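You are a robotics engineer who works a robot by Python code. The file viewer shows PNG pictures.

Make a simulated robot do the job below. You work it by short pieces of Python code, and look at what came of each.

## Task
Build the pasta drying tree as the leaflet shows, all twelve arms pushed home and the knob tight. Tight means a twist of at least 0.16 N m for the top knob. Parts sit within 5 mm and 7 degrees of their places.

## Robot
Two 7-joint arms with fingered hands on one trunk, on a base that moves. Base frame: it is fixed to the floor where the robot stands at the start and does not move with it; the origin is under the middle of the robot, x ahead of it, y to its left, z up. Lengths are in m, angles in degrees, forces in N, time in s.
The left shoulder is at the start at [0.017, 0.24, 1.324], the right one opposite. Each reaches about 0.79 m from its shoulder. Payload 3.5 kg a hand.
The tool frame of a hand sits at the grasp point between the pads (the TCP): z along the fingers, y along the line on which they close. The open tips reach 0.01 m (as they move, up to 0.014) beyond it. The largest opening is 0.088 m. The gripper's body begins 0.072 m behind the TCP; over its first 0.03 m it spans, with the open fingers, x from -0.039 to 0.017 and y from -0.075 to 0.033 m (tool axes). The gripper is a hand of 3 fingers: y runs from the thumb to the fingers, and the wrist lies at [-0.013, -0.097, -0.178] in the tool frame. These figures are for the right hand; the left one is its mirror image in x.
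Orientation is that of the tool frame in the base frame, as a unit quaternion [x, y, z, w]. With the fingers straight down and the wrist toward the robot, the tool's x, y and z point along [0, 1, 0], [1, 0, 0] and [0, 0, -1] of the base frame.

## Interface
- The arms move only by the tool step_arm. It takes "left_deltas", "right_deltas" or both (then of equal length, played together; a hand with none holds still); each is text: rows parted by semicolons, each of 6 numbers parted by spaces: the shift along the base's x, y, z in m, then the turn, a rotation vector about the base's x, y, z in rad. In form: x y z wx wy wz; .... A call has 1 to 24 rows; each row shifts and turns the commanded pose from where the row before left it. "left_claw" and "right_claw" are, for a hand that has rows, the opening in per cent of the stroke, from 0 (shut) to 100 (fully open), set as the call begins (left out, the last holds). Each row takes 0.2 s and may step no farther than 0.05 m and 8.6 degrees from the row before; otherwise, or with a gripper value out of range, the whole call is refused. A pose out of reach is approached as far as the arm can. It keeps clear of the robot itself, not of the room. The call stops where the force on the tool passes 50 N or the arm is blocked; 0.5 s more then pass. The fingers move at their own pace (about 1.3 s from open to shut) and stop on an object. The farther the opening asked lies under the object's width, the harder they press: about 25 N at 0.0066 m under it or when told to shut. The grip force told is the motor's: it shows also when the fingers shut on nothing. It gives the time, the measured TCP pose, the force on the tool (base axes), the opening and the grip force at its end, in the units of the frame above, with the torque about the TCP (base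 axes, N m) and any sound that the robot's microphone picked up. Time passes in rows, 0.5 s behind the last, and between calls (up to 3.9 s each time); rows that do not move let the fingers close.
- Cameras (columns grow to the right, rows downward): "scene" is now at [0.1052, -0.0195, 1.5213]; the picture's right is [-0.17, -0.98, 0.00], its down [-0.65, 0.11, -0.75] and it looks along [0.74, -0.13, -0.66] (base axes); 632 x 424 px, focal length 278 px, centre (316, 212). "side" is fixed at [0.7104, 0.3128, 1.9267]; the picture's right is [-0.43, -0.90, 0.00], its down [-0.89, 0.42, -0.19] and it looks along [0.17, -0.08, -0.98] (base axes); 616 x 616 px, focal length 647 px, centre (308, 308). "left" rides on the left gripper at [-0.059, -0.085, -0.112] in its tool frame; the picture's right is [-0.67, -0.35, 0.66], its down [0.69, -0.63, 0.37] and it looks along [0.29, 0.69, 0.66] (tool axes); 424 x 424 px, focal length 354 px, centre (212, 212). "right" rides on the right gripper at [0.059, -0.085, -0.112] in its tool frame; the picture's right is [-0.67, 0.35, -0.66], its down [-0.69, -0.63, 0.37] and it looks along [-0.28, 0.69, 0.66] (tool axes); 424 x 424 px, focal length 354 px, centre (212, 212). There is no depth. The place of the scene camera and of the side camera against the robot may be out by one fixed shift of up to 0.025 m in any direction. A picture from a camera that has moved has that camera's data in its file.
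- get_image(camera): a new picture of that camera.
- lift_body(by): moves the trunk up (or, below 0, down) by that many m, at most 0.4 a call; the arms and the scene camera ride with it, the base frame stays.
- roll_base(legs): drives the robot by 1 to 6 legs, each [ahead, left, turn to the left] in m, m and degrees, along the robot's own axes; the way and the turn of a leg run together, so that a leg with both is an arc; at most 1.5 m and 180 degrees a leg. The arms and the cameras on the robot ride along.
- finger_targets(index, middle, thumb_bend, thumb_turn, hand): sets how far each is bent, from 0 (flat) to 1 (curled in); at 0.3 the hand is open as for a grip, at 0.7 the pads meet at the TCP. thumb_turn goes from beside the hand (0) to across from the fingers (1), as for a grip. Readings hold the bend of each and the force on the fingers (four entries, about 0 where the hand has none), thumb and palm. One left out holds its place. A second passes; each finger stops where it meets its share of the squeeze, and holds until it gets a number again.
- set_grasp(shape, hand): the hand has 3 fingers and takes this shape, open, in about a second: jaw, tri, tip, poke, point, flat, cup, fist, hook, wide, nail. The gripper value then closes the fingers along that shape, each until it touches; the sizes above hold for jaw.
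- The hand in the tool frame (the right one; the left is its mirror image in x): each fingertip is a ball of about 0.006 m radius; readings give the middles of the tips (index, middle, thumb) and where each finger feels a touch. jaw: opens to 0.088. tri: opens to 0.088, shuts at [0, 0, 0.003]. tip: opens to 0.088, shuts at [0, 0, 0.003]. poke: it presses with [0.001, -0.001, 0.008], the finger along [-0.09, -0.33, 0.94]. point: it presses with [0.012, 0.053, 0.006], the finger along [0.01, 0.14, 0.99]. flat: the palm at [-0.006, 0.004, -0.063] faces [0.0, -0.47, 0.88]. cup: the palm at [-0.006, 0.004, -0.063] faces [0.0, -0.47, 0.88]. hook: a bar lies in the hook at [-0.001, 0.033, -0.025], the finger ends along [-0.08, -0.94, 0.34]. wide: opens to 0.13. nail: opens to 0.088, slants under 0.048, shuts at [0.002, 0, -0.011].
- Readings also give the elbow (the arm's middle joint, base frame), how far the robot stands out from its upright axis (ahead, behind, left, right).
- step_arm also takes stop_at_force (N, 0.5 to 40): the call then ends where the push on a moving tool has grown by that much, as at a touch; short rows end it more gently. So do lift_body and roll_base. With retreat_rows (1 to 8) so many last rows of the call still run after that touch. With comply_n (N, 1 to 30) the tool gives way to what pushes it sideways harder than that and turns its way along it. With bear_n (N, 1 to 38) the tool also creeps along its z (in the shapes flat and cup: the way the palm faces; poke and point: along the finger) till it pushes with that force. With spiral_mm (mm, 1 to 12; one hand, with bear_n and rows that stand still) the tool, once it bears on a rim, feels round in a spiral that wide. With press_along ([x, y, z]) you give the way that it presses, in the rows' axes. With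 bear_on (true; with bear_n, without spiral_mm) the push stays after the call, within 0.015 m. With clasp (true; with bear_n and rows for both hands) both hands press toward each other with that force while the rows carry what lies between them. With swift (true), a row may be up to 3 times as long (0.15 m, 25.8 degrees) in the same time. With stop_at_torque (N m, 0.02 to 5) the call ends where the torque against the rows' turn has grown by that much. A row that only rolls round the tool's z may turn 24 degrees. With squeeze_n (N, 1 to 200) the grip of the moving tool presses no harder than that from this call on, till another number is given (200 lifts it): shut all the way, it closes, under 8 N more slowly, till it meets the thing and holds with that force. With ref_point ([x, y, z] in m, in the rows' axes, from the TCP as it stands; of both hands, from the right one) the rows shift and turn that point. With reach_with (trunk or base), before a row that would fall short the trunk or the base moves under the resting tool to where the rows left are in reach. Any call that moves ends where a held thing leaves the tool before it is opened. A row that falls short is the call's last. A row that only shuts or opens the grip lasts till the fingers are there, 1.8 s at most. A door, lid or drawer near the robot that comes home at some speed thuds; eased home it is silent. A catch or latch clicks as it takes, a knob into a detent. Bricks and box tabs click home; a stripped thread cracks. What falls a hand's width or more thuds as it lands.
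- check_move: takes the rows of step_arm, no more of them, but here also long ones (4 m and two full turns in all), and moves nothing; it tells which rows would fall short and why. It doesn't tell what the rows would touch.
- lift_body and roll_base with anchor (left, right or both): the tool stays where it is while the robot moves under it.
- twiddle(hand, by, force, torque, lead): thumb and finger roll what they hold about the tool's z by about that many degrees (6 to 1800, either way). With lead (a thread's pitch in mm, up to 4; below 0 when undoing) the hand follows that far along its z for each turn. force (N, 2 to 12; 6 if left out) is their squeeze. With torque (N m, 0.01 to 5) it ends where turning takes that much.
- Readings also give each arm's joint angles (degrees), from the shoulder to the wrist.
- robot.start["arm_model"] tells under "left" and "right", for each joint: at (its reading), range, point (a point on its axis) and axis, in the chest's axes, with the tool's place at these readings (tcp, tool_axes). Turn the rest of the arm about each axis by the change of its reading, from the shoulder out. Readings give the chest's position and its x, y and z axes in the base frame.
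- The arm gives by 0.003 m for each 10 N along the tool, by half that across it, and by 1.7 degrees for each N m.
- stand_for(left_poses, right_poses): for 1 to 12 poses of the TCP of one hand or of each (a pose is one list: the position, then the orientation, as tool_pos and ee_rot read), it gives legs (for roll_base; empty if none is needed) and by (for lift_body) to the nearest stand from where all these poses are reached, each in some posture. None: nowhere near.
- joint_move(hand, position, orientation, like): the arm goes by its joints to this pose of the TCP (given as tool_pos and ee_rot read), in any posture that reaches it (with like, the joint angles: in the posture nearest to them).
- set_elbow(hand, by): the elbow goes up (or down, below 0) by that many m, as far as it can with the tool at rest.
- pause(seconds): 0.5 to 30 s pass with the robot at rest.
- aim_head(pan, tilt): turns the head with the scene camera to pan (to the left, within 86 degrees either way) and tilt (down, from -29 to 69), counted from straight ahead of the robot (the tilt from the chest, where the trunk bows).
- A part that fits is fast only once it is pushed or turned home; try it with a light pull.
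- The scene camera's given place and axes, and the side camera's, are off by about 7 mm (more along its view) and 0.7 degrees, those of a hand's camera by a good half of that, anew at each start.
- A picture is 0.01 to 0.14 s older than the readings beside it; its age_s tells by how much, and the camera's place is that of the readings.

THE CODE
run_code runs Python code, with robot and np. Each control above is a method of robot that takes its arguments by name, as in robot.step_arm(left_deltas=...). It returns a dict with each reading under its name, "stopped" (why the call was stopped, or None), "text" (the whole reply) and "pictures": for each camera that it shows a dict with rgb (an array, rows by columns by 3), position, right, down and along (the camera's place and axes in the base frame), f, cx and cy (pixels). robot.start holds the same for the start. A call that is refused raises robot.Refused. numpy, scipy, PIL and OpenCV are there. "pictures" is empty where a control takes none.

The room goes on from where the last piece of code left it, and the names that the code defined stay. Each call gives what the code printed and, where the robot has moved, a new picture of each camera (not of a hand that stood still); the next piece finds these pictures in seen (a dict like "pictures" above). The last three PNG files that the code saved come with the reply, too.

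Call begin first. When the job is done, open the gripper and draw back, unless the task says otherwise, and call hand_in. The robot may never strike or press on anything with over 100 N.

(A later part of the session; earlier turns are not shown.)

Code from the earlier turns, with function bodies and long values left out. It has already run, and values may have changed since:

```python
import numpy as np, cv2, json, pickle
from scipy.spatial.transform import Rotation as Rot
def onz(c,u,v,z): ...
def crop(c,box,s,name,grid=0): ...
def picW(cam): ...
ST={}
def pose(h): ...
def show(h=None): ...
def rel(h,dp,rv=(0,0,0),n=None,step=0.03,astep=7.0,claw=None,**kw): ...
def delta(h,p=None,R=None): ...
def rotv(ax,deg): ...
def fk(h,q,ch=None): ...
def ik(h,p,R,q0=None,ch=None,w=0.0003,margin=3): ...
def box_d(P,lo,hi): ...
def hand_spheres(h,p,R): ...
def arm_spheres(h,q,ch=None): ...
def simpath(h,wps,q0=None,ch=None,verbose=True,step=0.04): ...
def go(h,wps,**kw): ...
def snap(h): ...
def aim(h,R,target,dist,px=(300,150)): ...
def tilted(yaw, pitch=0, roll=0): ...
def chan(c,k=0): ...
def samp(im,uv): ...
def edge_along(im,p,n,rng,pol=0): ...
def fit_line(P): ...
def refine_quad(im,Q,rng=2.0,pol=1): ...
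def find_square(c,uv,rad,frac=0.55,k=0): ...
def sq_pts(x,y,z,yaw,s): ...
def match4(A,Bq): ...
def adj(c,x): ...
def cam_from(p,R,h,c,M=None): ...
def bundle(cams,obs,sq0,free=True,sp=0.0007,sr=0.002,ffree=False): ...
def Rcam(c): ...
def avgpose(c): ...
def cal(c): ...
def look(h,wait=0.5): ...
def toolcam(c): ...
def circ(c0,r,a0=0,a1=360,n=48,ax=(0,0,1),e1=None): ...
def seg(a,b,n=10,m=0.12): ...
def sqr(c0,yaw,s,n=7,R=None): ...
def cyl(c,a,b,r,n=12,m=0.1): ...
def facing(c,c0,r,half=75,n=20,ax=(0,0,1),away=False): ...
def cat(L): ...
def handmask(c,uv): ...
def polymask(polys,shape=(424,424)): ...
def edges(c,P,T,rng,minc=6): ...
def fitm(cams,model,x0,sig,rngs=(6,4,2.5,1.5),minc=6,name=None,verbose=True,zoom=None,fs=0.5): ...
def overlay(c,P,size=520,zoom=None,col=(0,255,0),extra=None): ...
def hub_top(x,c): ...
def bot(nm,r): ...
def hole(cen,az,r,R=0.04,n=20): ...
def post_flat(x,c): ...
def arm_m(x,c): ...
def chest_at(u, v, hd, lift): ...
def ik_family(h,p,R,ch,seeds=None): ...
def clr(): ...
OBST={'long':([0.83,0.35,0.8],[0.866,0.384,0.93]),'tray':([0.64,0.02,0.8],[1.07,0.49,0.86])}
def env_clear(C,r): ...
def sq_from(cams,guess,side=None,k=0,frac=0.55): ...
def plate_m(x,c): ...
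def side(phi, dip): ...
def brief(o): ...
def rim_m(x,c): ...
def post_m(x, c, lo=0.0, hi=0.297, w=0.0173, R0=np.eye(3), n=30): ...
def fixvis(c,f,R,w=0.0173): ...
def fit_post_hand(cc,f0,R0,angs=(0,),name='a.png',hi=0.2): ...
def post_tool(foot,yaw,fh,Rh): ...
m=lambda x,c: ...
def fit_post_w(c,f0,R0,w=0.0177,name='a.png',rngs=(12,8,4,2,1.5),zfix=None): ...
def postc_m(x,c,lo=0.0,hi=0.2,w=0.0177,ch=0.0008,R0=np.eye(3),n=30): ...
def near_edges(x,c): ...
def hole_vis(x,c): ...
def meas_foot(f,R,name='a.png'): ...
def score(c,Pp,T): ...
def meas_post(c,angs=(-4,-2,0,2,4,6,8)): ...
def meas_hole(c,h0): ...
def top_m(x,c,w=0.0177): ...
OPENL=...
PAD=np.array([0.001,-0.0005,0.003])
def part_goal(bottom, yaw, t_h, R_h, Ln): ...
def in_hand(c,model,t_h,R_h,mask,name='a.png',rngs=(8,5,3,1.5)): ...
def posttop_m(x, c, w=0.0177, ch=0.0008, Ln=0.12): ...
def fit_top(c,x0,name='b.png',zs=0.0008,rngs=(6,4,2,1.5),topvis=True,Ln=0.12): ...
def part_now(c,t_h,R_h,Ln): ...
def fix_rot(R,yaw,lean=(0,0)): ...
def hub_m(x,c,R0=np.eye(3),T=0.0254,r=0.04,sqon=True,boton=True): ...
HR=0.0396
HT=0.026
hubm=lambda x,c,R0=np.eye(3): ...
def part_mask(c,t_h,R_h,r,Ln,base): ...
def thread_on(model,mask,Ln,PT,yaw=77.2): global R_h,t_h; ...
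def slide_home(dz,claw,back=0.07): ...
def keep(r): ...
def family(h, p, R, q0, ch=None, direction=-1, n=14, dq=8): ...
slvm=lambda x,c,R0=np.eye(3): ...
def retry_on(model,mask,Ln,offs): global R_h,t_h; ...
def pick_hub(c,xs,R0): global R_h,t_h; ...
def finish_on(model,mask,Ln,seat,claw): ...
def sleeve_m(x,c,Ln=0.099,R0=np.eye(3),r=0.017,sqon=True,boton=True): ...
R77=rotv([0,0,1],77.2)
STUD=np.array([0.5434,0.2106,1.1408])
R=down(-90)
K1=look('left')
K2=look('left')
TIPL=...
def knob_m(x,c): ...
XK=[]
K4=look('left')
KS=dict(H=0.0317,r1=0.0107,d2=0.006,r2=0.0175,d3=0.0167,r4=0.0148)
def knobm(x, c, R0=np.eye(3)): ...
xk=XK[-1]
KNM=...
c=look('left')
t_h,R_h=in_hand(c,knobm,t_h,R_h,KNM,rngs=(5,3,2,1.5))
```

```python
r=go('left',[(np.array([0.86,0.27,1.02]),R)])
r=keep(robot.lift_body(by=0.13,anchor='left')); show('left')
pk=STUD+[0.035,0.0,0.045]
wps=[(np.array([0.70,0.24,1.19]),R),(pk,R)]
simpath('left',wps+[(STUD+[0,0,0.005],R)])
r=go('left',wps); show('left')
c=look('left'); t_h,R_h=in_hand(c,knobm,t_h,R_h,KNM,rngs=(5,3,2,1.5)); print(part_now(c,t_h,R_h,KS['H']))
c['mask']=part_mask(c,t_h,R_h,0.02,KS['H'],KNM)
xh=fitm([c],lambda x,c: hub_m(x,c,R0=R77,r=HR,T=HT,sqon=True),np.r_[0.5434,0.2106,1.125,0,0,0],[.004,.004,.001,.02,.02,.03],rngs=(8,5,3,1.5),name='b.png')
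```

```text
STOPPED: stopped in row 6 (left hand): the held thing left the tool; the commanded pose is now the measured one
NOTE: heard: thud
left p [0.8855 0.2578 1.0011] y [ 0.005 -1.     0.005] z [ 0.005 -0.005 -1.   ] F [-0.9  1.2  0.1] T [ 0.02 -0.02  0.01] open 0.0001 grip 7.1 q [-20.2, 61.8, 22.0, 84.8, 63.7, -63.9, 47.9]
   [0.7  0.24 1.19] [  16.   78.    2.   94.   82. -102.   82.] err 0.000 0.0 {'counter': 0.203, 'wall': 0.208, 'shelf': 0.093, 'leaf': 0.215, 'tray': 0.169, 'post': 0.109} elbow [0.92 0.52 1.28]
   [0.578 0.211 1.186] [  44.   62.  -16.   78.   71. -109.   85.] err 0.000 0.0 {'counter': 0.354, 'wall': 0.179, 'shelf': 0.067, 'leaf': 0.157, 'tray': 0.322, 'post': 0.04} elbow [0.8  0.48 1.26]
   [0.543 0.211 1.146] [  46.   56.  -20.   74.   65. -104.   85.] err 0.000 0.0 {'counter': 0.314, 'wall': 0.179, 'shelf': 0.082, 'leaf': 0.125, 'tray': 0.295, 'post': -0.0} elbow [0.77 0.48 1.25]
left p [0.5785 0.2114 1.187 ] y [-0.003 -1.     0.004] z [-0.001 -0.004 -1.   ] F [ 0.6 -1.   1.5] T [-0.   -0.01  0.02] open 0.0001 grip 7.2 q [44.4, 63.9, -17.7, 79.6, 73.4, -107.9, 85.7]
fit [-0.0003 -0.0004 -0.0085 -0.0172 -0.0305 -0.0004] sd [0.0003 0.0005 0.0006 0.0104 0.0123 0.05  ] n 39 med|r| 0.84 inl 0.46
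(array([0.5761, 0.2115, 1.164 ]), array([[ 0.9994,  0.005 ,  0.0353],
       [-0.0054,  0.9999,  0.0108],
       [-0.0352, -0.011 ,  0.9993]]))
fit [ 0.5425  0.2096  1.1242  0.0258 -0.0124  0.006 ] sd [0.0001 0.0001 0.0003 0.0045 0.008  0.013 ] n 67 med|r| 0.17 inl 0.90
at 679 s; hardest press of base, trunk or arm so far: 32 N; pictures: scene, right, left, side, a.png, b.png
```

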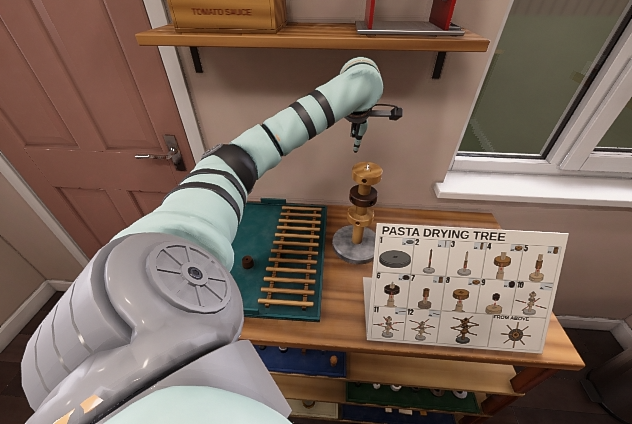

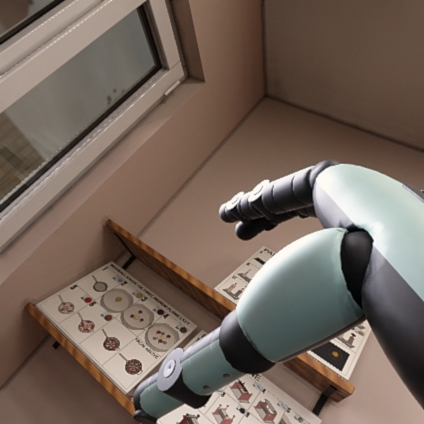

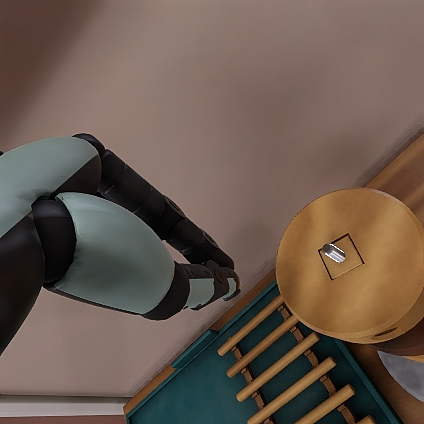

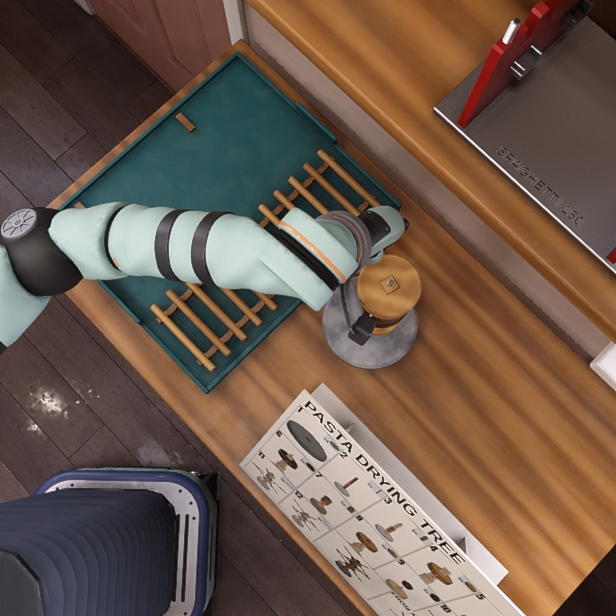

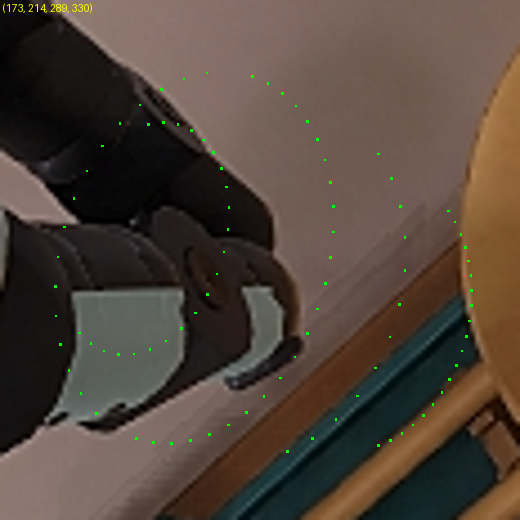

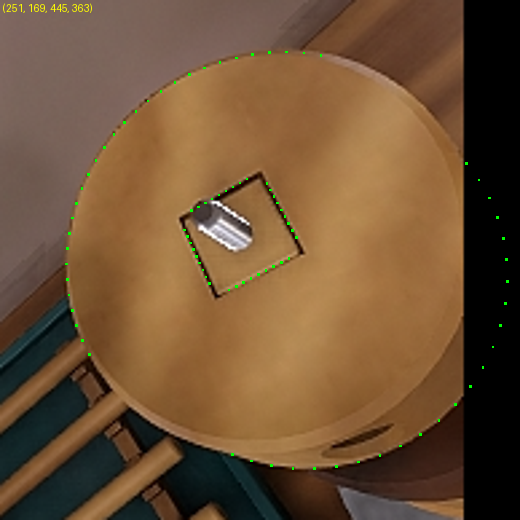

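```python
sc=picW('scene'); kp=onz(sc,247,263,0.845); print(kp)
r=go('left',[(np.array([0.70,0.24,1.19]),R),(np.array([0.88,0.30,1.10]),R)],claw=100,squeeze_n=200); assert not r['stopped']
r=keep(robot.lift_body(by=-0.13)); show('left')
pl=aim('left',R,kp,0.2,px=(300,240)); print(pl)
r=go('left',[(np.r_[pl[:2],max(pl[2],0.915)],R)]); show('left')
K1=look('left'); crop(K1,(200,140,400,340),4,'a.png',grid=20)
```

```text
[0.8819 0.311  0.845 ]
left p [0.8803 0.3014 0.9696] y [ 0.003 -1.    -0.001] z [ 0.004  0.001 -1.   ] F [-0.6 -0.8 -0.6] T [-0.02  0.02 -0.01] open 0.0877 grip 0.0 q [-39.2, 65.8, 44.0, 105.2, 76.5, -75.0, 58.5]
[0.9075 0.3323 0.8997]
left p [0.9087 0.3322 0.9148] y [ 0.003 -1.    -0.003] z [-0.004  0.003 -1.   ] F [ 0.  -0.9 -0.6] T [-0.05  0.03  0.  ] open 0.0877 grip 0.0 q [-41.3, 56.3, 41.2, 106.3, 69.5, -67.7, 51.8]
at 686 s; hardest press of base, trunk or arm so far: 32 N; pictures: scene, right, left, side, a.png
```

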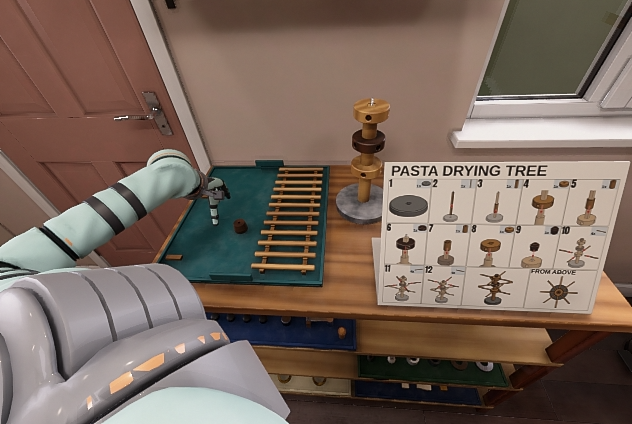

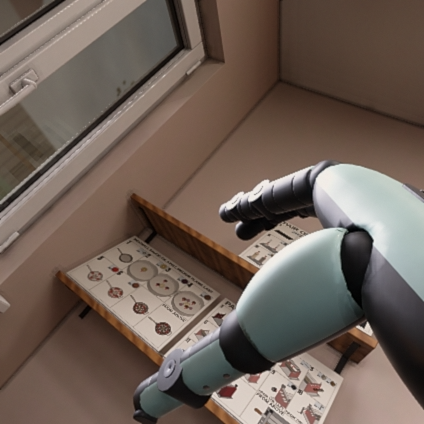

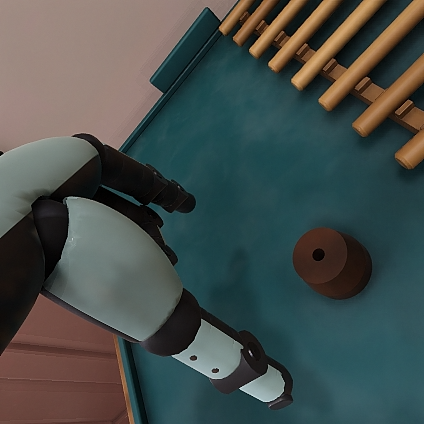

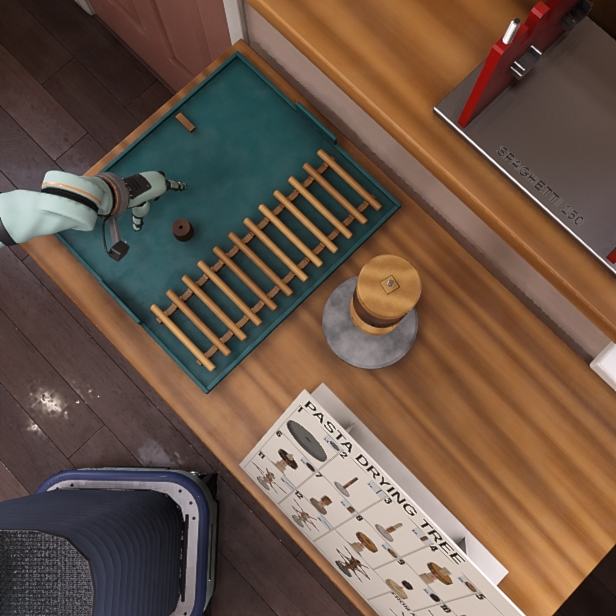

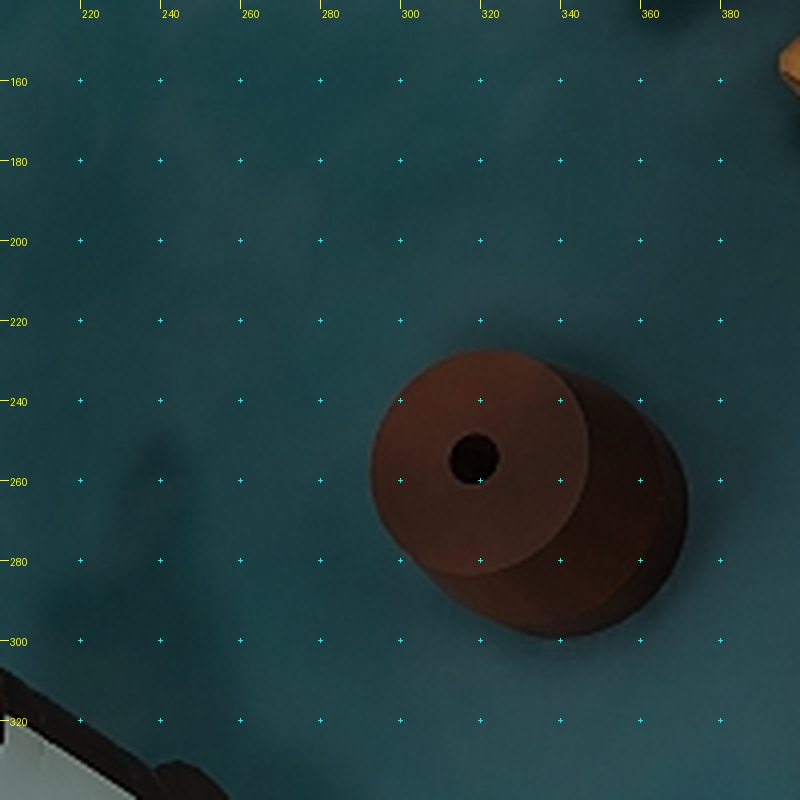

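```python
def knobi(x,c,R0=np.eye(3)):
    # x[:3] = centre of the flat top ; R0[:,2] points from foot to top
    R=Rot.from_rotvec(x[3:6]).as_matrix()@R0; t=np.asarray(x[:3]); z=R[:,2]
    return cat([circ(t-z*KS['H'],KS['r4'],n=40,ax=z),circ(t-z*KS['H'],0.0032,n=12,ax=z),facing(c,t-z*KS['d2'],KS['r2'],70,24,z)])
K1['mask']=TIPL
RI=rotv([1,0,0],180)
p=onz(K1,318.5,254.7,0.829+KS['H']); print(p)
xi=fitm([K1],lambda x,c: knobi(x,c,RI),np.r_[p[:2],0.829,0,0,0],[.003,.003,.001,.005,.005,.001],rngs=(4,3,2,1.5),minc=4,name='a.png')
print(OBST)
for phi in (-20,0,20,40,60):
    for dip in (40,85,130):
        Rr=side(phi,dip); q,e,ea=ik('left',np.r_[xi[:2],0.846],Rr,None); print(phi,dip,q.round(0),'%.3f %.1f'%(e,ea),env_clear(*arm_spheres('left',q)),fk('left',q)[2][3].round(2))
```

```text
[0.8807 0.327  0.8607]
fit [0.8802 0.3285 0.8313 0.0044 0.001  0.    ] sd [0.0001 0.0002 0.0004 0.0043 0.0037 0.001 ] n 76 med|r| 0.09 inl 0.99
{'tray': ([0.64, 0.02, 0.8], [1.07, 0.49, 0.86]), 'post': ([0.5, 0.165, 0.8], [0.59, 0.252, 1.14])}
-20 40 [  -7.   44.   56.   51.  124. -103.    2.] 0.000 0.1 {'counter': 0.01, 'wall': 0.286, 'shelf': 0.425, 'leaf': 0.37, 'tray': -0.016, 'post': 0.268} [0.93 0.63 1.  ]
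-20 85 [-31.  50.  34.  94.  83. -58.  13.] 0.000 0.0 {'counter': 0.014, 'wall': 0.297, 'shelf': 0.378, 'leaf': 0.314, 'tray': -0.016, 'post': 0.261} [1.   0.69 1.05]
-20 130 [-28.  54.  14. 110.  25. -77.  50.] 0.000 0.0 {'counter': 0.012, 'wall': 0.302, 'shelf': 0.429, 'leaf': 0.236, 'tray': -0.016, 'post': 0.227} [1.   0.67 1.05]
0 40 [-17.  33.  55.  74. 113. -75.  11.] 0.000 0.0 {'counter': 0.01, 'wall': 0.296, 'shelf': 0.448, 'leaf': 0.37, 'tray': -0.016, 'post': 0.284} [0.94 0.7  0.97]
0 85 [-32.  50.  32. 101.  62. -60.  48.] 0.000 0.0 {'counter': 0.014, 'wall': 0.296, 'shelf': 0.386, 'leaf': 0.281, 'tray': -0.016, 'post': 0.267} [1.01 0.69 1.05]
0 130 [ -17.   51.   12.  105.   32. -102.   66.] 0.000 0.0 {'counter': 0.012, 'wall': 0.296, 'shelf': 0.413, 'leaf': 0.196, 'tray': -0.016, 'post': 0.199} [0.96 0.64 1.02]
20 40 [-26.  28.  47.  91.  91. -47.  29.] 0.000 0.0 {'counter': 0.01, 'wall': 0.303, 'shelf': 0.464, 'leaf': 0.349, 'tray': -0.016, 'post': 0.295} [0.95 0.75 0.97]
20 85 [-27.  45.  31. 105.  50. -77.  76.] 0.000 0.0 {'counter': 0.014, 'wall': 0.3, 'shelf': 0.388, 'leaf': 0.255, 'tray': -0.016, 'post': 0.231} [0.99 0.69 1.02]
20 130 [  -5.   42.   16.   97.   33. -124.   78.] 0.000 0.0 {'counter': 0.012, 'wall': 0.288, 'shelf': 0.393, 'leaf': 0.172, 'tray': -0.016, 'post': 0.152} [0.9  0.63 0.98]
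40 40 [-23.  17.  48. 103.  51. -43.  66.] 0.000 0.0 {'counter': 0.01, 'wall': 0.313, 'shelf': 0.464, 'leaf': 0.313, 'tray': -0.016, 'post': 0.279} [0.91 0.78 0.95]
40 85 [-19.  40.  31. 106.  44. -98.  99.] 0.000 0.0 {'counter': 0.014, 'wall': 0.309, 'shelf': 0.384, 'leaf': 0.242, 'tray': -0.016, 'post': 0.2} [0.95 0.68 0.99]
40 130 [   9.   33.   26.   84.   26. -137.   85.] 0.000 0.0 {'counter': 0.012, 'wall': 0.285, 'shelf': 0.375, 'leaf': 0.172, 'tray': -0.016, 'post': 0.115} [0.83 0.6  0.96]
60 40 [-10.   3.  55. 111.  21. -53.  85.] 0.000 0.1 {'counter': 0.01, 'wall': 0.327, 'shelf': 0.458, 'leaf': 0.28, 'tray': -0.016, 'post': 0.264} [0.82 0.78 0.91]
60 85 [  -6.   29.   37.  104.   36. -118.  111.] 0.000 0.0 {'counter': 0.014, 'wall': 0.32, 'shelf': 0.374, 'leaf': 0.231, 'tray': -0.016, 'post': 0.178} [0.88 0.67 0.94]
60 130 [  13.   63.  -12.   69.   93. -154.  142.] 0.000 0.1 {'counter': 0.012, 'wall': 0.262, 'shelf': 0.361, 'leaf': 0.196, 'tray': -0.016, 'post': 0.103} [0.88 0.53 1.06]
at 686 s; hardest press of base, trunk or arm so far: 32 N; pictures: a.png
```

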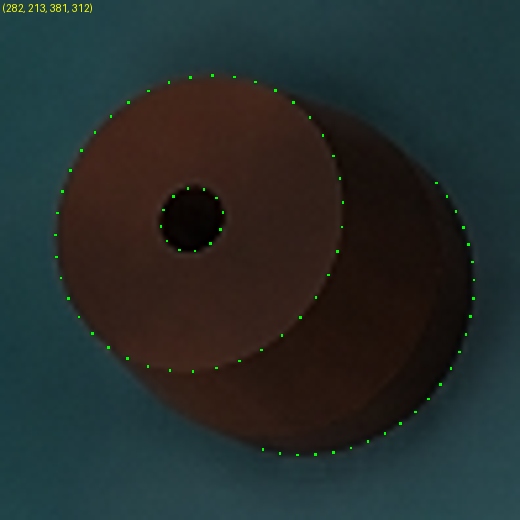

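```python
def must(r):
    assert r is not None and not r['stopped'], 'stopped or not run'
    return r
PH=10; RA=side(PH,42); RB=side(PH,132)
must(rel('left',[0,0,0.02])); r=keep(robot.set_grasp(shape='jaw',hand='left'))
pg=np.r_[xi[:2],0.8437]-RA@PAD
must(go('left',[(pg+[0.02,0,0.06],RA),(pg+[0.012,0,0.035],RA)],claw=75)); show('left')
c=look('left'); c['mask']=OPENL
xi=fitm([c],lambda x,c: knobi(x,c,RI),np.r_[xi[:2],0.829,0,0,0],[.003,.003,.001,.005,.005,.001],rngs=(6,4,2,1.5),minc=4,name='a.png')
```

```text
left p [0.8938 0.3283 0.8808] y [ 0.17  -0.986 -0.001] z [-0.731 -0.125 -0.671] F [ 0.3  0.1 -0.5] T [ 0.    0.03 -0.03] open 0.0669 grip 0.1 q [-30.3, 37.2, 47.5, 86.8, 108.7, -54.5, 21.3]
fit [ 0.8798  0.3278  0.8287  0.0002 -0.0002 -0.    ] sd [0.0002 0.0004 0.0005 0.0047 0.0047 0.001 ] n 43 med|r| 0.11 inl 0.98
at 690 s; hardest press of base, trunk or arm so far: 32 N; pictures: scene, left, side, a.png
```

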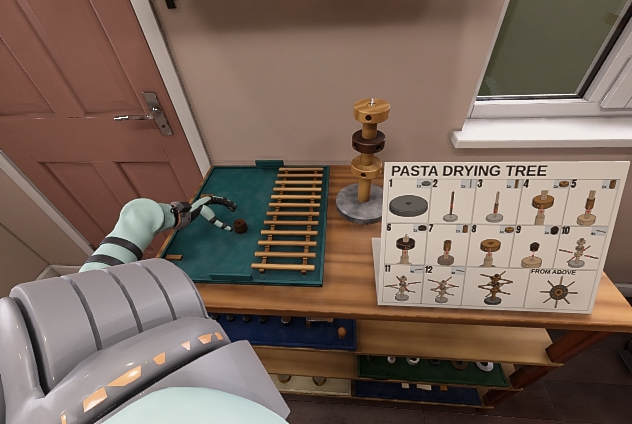

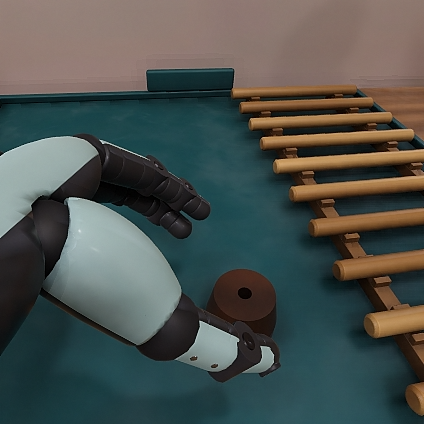

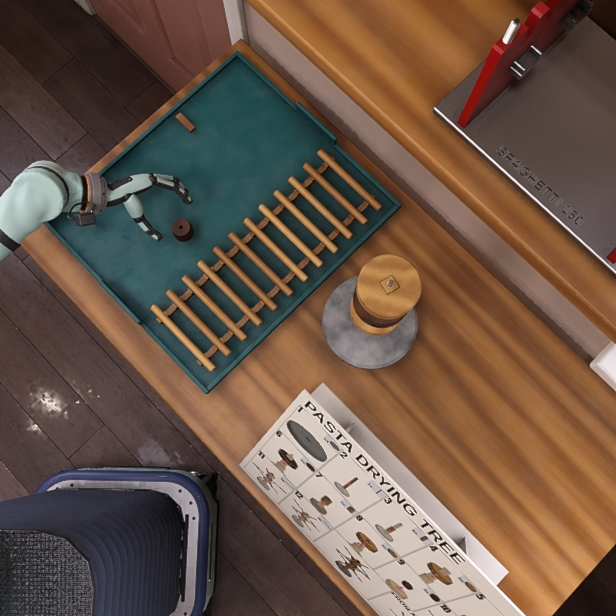

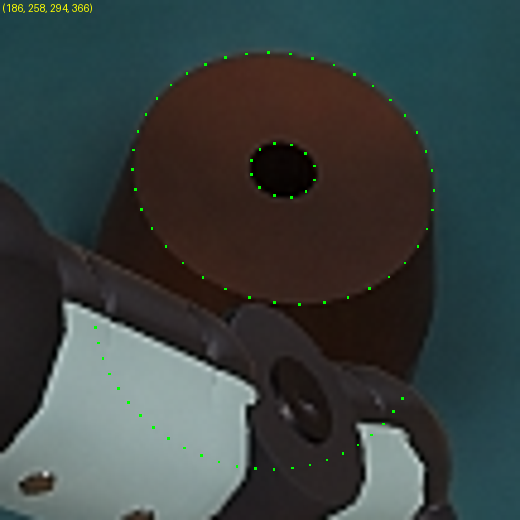

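```python
PK=np.array([0.001,-0.0005,0.002])
d=np.r_[xi[:2],0.8445]-(c['tp']+c['tR']@PK)
must(rel('left',d+[0,0,0.014],n=4,claw=62))
r=rel('left',[0,0,-0.014],n=6,stop_at_force=2); show('left')
must(r)
must(rel('left',[0,0,0],n=5,claw=36)); print(ST['left_opening'],ST['left_finger forces'])
must(rel('left',[0,0,0],n=4,claw=27)); print(ST['left_opening'],ST['left_finger forces'],ST['left_fingertips'],ST.get('left_touch')); show('left')
c=look('left',0)
```

```text
left p [0.8803 0.3278 0.8474] y [ 0.17  -0.985  0.001] z [-0.73  -0.127 -0.672] F [ 0.1 -0.   0.3] T [0.01 0.01 0.  ] open 0.0549 grip 0.1 q [-26.8, 34.6, 44.9, 84.0, 106.4, -52.6, 17.3]
0.0315 [1.6, 0.4, 0.1, 0.1, 1.7, 0.1]
0.028 [9.0, 3.7, 0.1, 0.0, 12.1, 0.1] [[-0.0047, 0.0206, 0.0028], [0.0087, 0.0213, 0.0034], [-0.0014, -0.0191, 0.0019]] [[-0.0034, 0.0176, 0.0037], [0.0085, 0.0184, 0.0041], [-0.0001, -0.016, 0.0039]]
left p [0.8808 0.3281 0.8477] y [ 0.17  -0.985  0.001] z [-0.73  -0.127 -0.672] F [-0.5 -1.   2.4] T [0.   0.03 0.  ] open 0.028 grip 14.7 q [-26.8, 34.6, 44.9, 84.0, 106.5, -52.6, 17.3]
at 696 s; hardest press of base, trunk or arm so far: 32 N; pictures: scene, left, side
```

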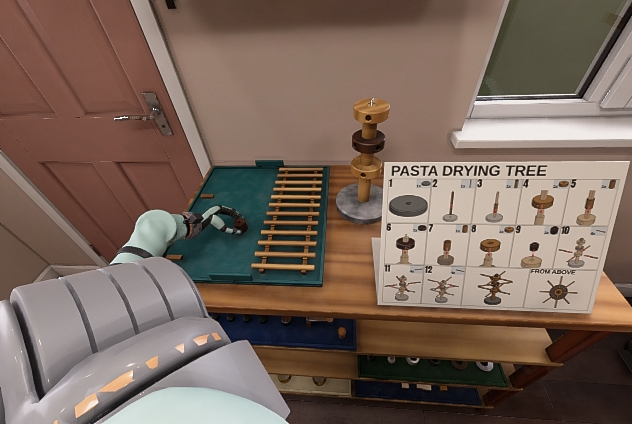

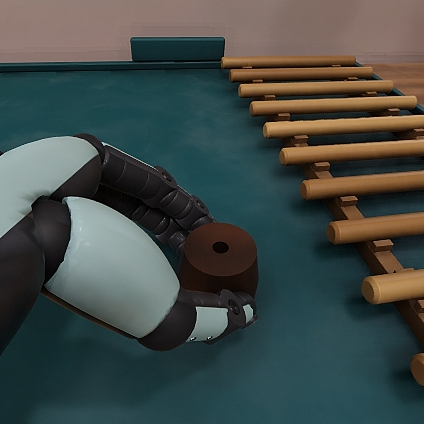

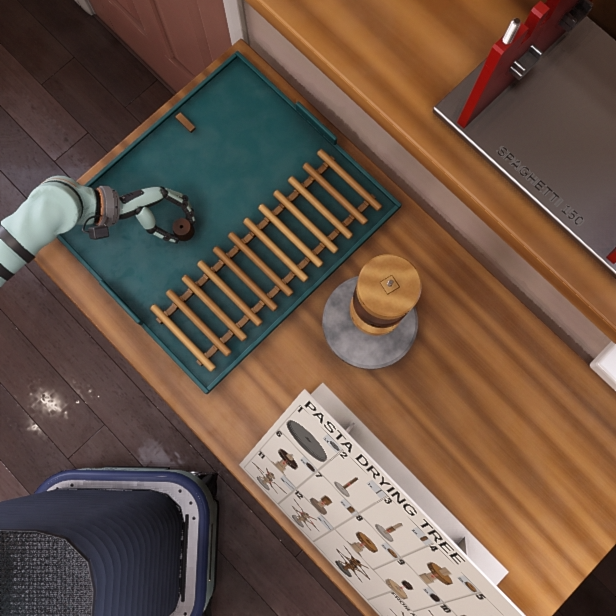

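```python
KNJ=polymask([[(0,145),(85,128),(175,172),(218,220),(190,232),(180,285),(232,286),(260,298),(260,328),(215,352),(150,356),(45,300),(0,365)]])
t_h=c['tR'].T@(np.r_[xi[:2],0.829]-c['tp']); R_h=c['tR'].T@RI
t_h,R_h=in_hand(c,knobi,t_h,R_h,KNJ,rngs=(5,3,2,1.5),name=None)
must(rel('left',[0,0,0.015],n=3)); c=look('left',1.0)
t_h,R_h=in_hand(c,knobi,t_h,R_h,KNJ,rngs=(5,3,2,1.5)); print(part_now(c,t_h,R_h,KS['H']/2)); print(ST['left_opening'],ST['left_finger forces'])
```

```text
fit [ 0.013   0.0014  0.0134  0.0011  0.0043 -0.0012] sd [0.0003 0.0008 0.0009 0.0377 0.0114 0.0343] n 40 med|r| 0.06 inl 1.00
fit [ 0.0136  0.0014  0.0134 -0.0132 -0.0132  0.0149] sd [0.0003 0.0009 0.001  0.0421 0.0126 0.0387] n 41 med|r| 0.12 inl 1.00
(array([0.8806, 0.3282, 0.8578]), array([[ 1.    ,  0.0002, -0.0062],
       [ 0.0001, -0.9998, -0.0181],
       [-0.0062,  0.0181, -0.9998]]))
0.0286 [11.8, 4.7, 0.0, 0.0, 16.3, 0.0]
at 699 s; hardest press of base, trunk or arm so far: 32 N; pictures: scene, left, side, a.png
```

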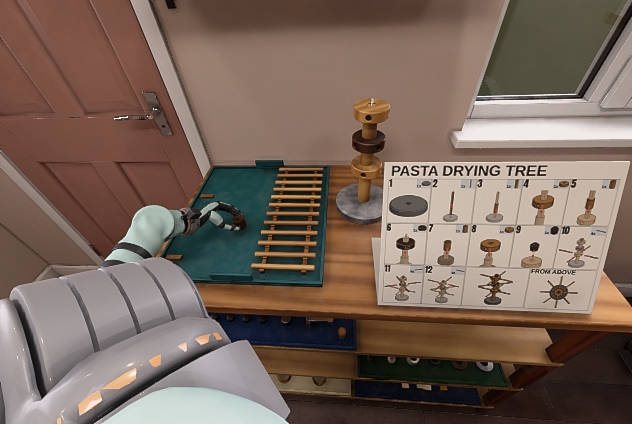

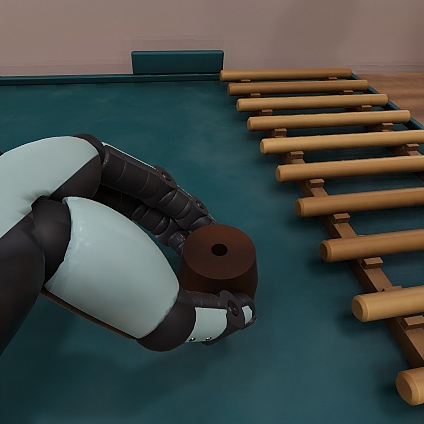

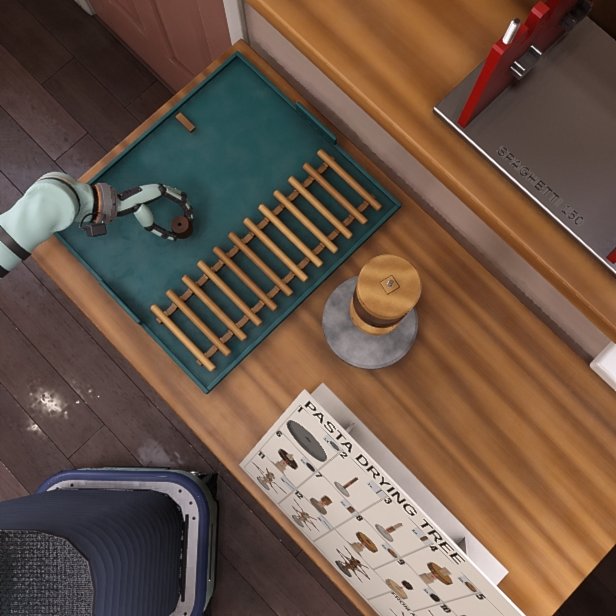

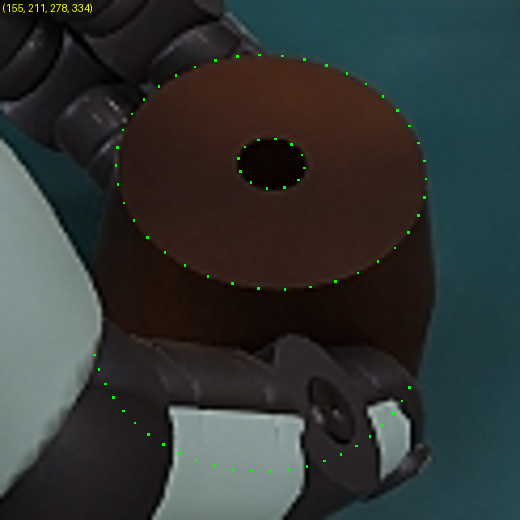

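```python
p0=pose('left')[0]
wps=[(np.array([0.905,0.325,0.866]),side(PH,87)),(np.array([0.925,0.322,0.864]),RB)]
simpath('left',wps)
must(go('left',wps,astep=6)); show('left')
c=look('left',0); t_h,R_h=in_hand(c,knobi,t_h,R_h,KNJ,rngs=(5,3,2,1.5)); kc,Rk=part_now(c,t_h,R_h,KS['H']/2); print(kc,Rk[:,2])
```

```text
[0.905 0.325 0.866] [-29.  46.  38. 103.  58. -74.  57.] err 0.000 0.0 {'counter': 0.03, 'wall': 0.294, 'shelf': 0.368, 'leaf': 0.286, 'tray': -0.004, 'post': 0.264} elbow [0.99 0.7  1.03]
   [0.925 0.322 0.864] [ -16.   51.   17.  100.   35. -109.   69.] err 0.000 0.0 {'counter': 0.029, 'wall': 0.285, 'shelf': 0.364, 'leaf': 0.221, 'tray': -0.005, 'post': 0.201} elbow [0.96 0.64 1.02]
left p [0.9239 0.3201 0.8658] y [ 0.169 -0.986  0.001] z [ 0.658  0.112 -0.744] F [-0.3 -0.4 -0.1] T [-0.01 -0.02 -0.01] open 0.0286 grip 18.0 q [-17.7, 57.5, 12.6, 100.3, 40.4, -108.3, 75.1]
fit [ 0.0124  0.0014  0.0143  0.0102 -0.0138 -0.0107] sd [0.0003 0.0009 0.0011 0.0396 0.0134 0.0373] n 38 med|r| 0.11 inl 0.92
[0.9281 0.3193 0.8639] [ 0.9855  0.1674 -0.0274]
at 702 s; hardest press of base, trunk or arm so far: 32 N; pictures: scene, left, side, a.png
```

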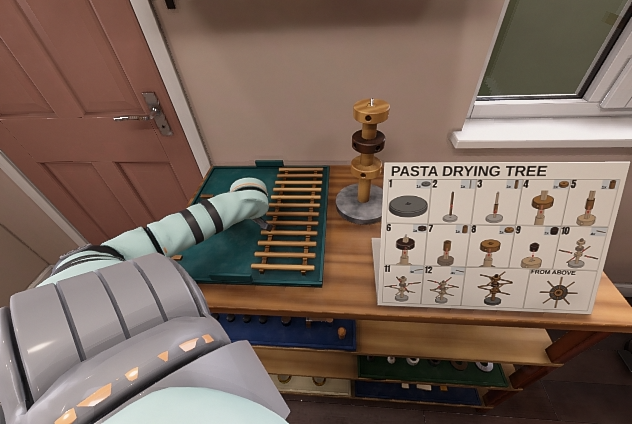

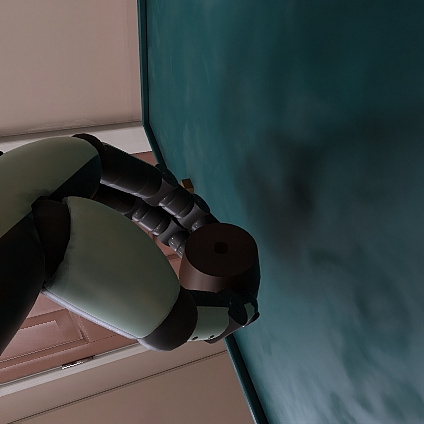

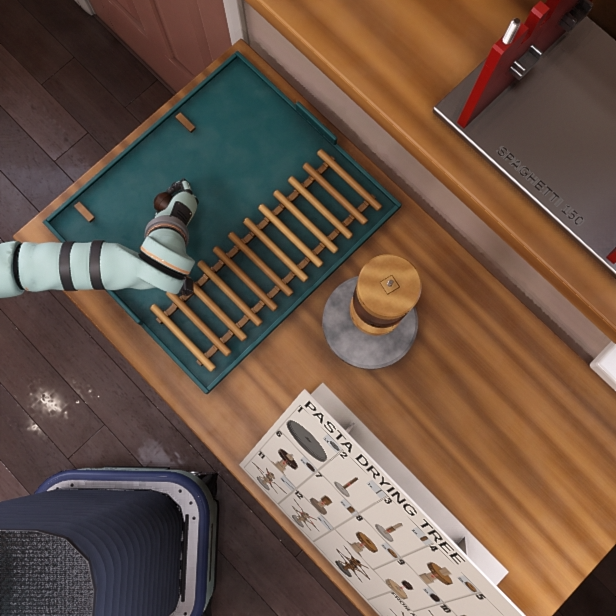

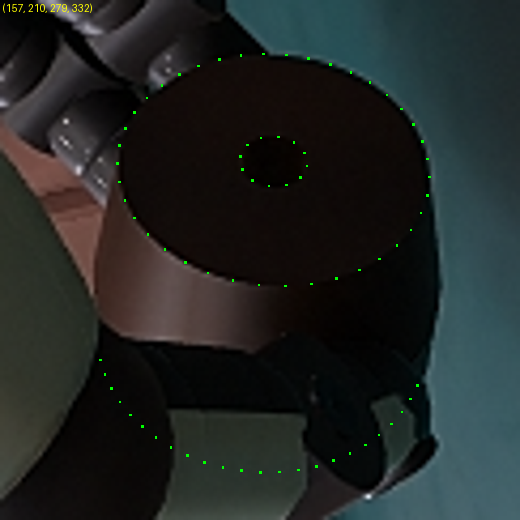

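```python
r=rel('left',[0,0,-0.022],n=14,stop_at_force=1.5); show('left')
assert r['stopped'] and 'force' in r['stopped']
must(rel('left',[0,0,0],n=3,claw=33)); print(ST['left_finger forces'])
must(rel('left',[0,0,0],n=3,claw=39)); print(ST['left_finger forces'])
must(rel('left',[0,0,0],n=3,claw=48)); print(ST['left_finger forces'])
c=look('left',1.5); c['mask']=KNJ
Rk0=c['tR']@R_h; t0=c['tp']+c['tR']@t_h
x=fitm([c],lambda x,c: knobi(x,c,Rk0),np.r_[t0,0,0,0],[.004,.004,.004,.1,.1,.1],rngs=(8,5,3,1.5),minc=4,name='a.png')
Rk=Rot.from_rotvec(x[3:]).as_matrix()@Rk0; print(x[:3]-Rk[:,2]*0.016,Rk[:,2])
```

```text
STOPPED: stopped in row 13 (left hand): the force on the tool changed by as much as was asked; the commanded pose now l
left p [0.9233 0.3206 0.8467] y [ 0.17  -0.985  0.003] z [ 0.657  0.111 -0.746] F [1.  0.7 1. ] T [ 0.02 -0.03 -0.01] open 0.027 grip 16.6 q [-16.8, 56.5, 10.1, 97.8, 37.7, -105.4, 75.2]
[5.5, 2.8, 0.0, 0.0, 8.7, 0.0]
[0.1, 0.1, 0.0, 0.1, 0.2, 0.0]
[0.1, 0.0, 0.0, 0.0, 0.1, 0.0]
fit [ 0.944   0.3245  0.8455  0.0041 -0.0331 -0.0353] sd [0.0007 0.0006 0.0004 0.0994 0.0177 0.0111] n 43 med|r| 0.07 inl 0.98
[0.9282 0.3223 0.8454] [0.9911 0.1327 0.0033]
at 710 s; hardest press of base, trunk or arm so far: 32 N; pictures: scene, left, side, a.png
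```

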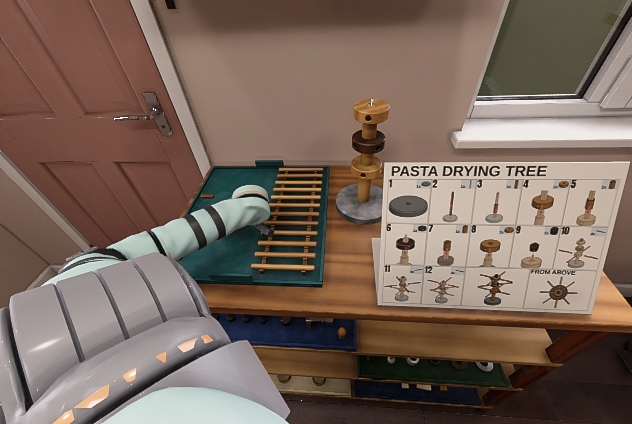

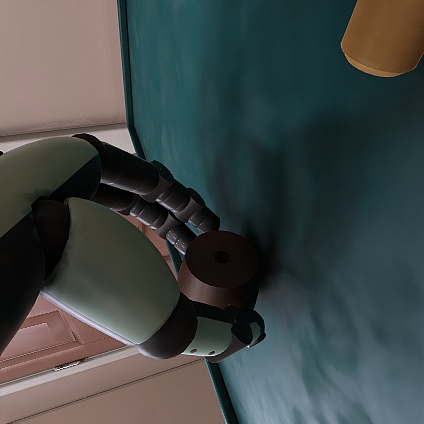

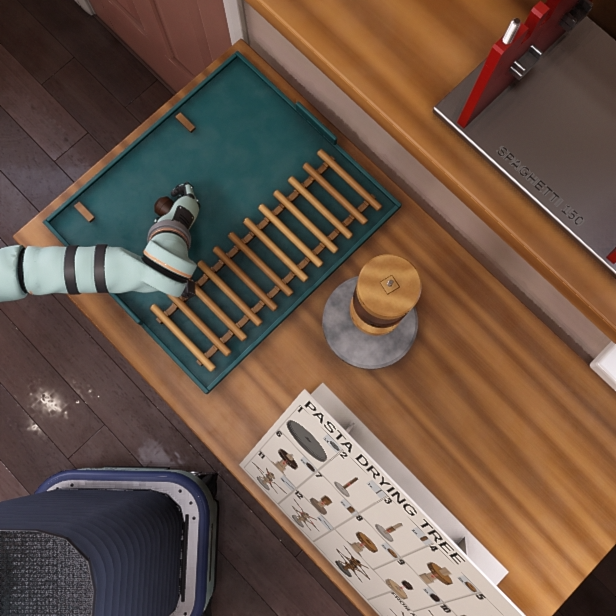

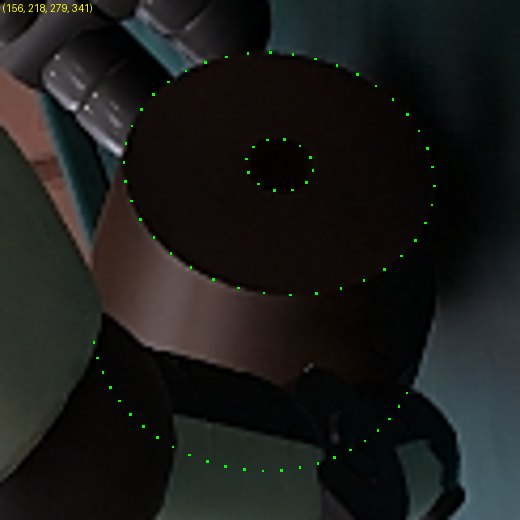

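```python
kc=x[:3]-Rk[:,2]*0.013   # on the band
d=kc+[0,0,0.003]-(c['tp']+c['tR']@PK)
must(rel('left',d,n=3,claw=60))
dp,rv=delta('left',None,RA)
must(rel('left',[0,0,0],rv,astep=6,ref_point=pose('left')[1]@PK)); show('left')
c=look('left'); c['mask']=KNJ
x=fitm([c],lambda x,c: knobm(x,c,Rk),np.r_[x[:3],0,0,0],[.004,.004,.001,.05,.05,.1],rngs=(10,6,3,1.5),minc=4,name='a.png')
Rk=Rot.from_rotvec(x[3:]).as_matrix()@Rk; print(x[:3]-Rk[:,2]*0.016,Rk[:,2], c['tp']+c['tR']@PK)
```

```text
left p [0.9325 0.3206 0.8508] y [ 0.175 -0.985  0.005] z [-0.732 -0.133 -0.668] F [-0.4  0.7 -0.8] T [ 0.    0.   -0.04] open 0.0519 grip 0.1 q [-28.0, 39.8, 46.4, 72.8, 119.3, -56.0, 7.3]
fit [ 0.9459  0.3262  0.8487  0.0031 -0.0333  0.006 ] sd [0.0002 0.0003 0.0005 0.0502 0.0124 0.0135] n 52 med|r| 0.28 inl 0.65
[0.9301 0.324  0.8481] [0.9897 0.1386 0.0368] [0.9319 0.3227 0.8486]
at 715 s; hardest press of base, trunk or arm so far: 32 N; pictures: scene, left, side, a.png
```

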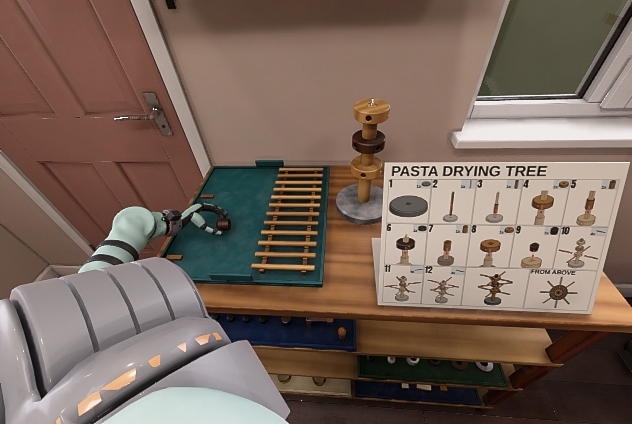

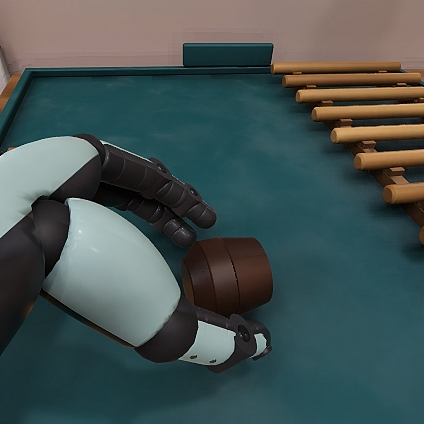

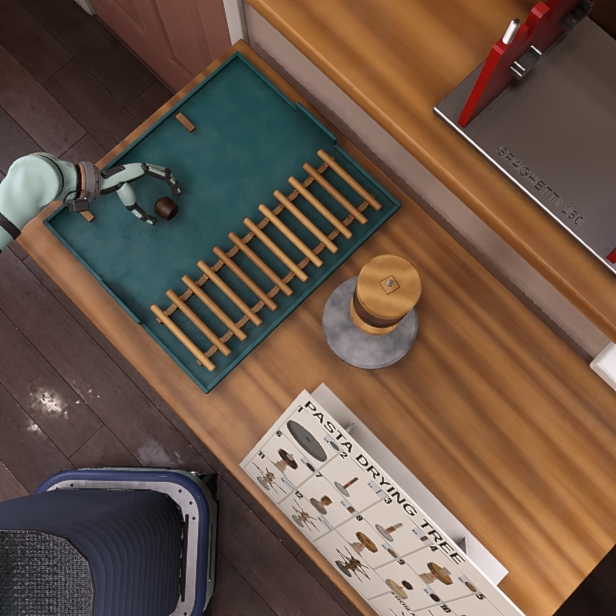

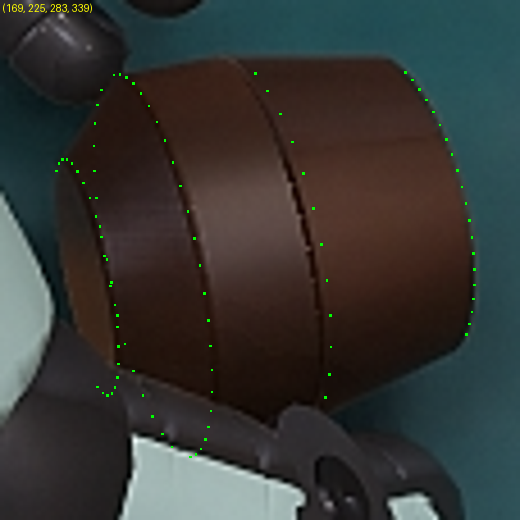

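```python
kc=np.array([0.9325,0.3232,0.8468])
must(rel('left',kc-(c['tp']+c['tR']@PK),n=3,stop_at_force=2))
must(rel('left',[0,0,0],n=5,claw=36)); print(ST['left_opening'],ST['left_finger forces'])
must(rel('left',[0,0,0],n=4,claw=27)); print(ST['left_opening'],ST['left_finger forces'],ST.get('left_touch')); show('left')
assert ST['left_finger forces'][4]>7
c=look('left',0); t_h=c['tR'].T@(np.array([0.9455,0.325,0.847])-c['tp']); R_h=c['tR'].T@Rk
must(rel('left',[0,0,0.015],n=3)); c=look('left',0.5)
t_h,R_h=in_hand(c,knobm,t_h,R_h,KNJ,rngs=(8,5,3,1.5)); print(part_now(c,t_h,R_h,KS['H']/2)); print(ST['left_opening'],ST['left_finger forces'])
```

```text
0.0299 [1.3, 0.5, 0.1, 0.0, 1.3, 0.1]
0.0277 [7.9, 4.6, 0.0, 0.0, 12.1, 0.1] [[-0.0038, 0.0162, 0.0038], [0.0084, 0.0171, 0.0013], [0.0005, -0.0192, 0.0019]]
left p [0.9332 0.3215 0.8503] y [ 0.175 -0.985  0.   ] z [-0.733 -0.13  -0.668] F [ 0.4 -0.1 -0.1] T [-0.03  0.04  0.02] open 0.0277 grip 13.6 q [-28.0, 39.6, 46.4, 72.7, 119.2, -56.0, 7.1]
fit [ 0.01    0.0007 -0.0069  0.0122  0.0474  0.0111] sd [0.0002 0.0004 0.0005 0.0345 0.0114 0.0428] n 54 med|r| 0.29 inl 0.78
(array([0.9285, 0.323 , 0.8596]), array([[-0.0617,  0.1342,  0.989 ],
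       [-0.1765, -0.9768,  0.1216],
       [ 0.9824, -0.167 ,  0.084 ]]))
0.0271 [7.3, 4.5, 0.0, 0.1, 12.4, 0.0]
at 721 s; hardest press of base, trunk or arm so far: 32 N; pictures: scene, left, side, a.png
```

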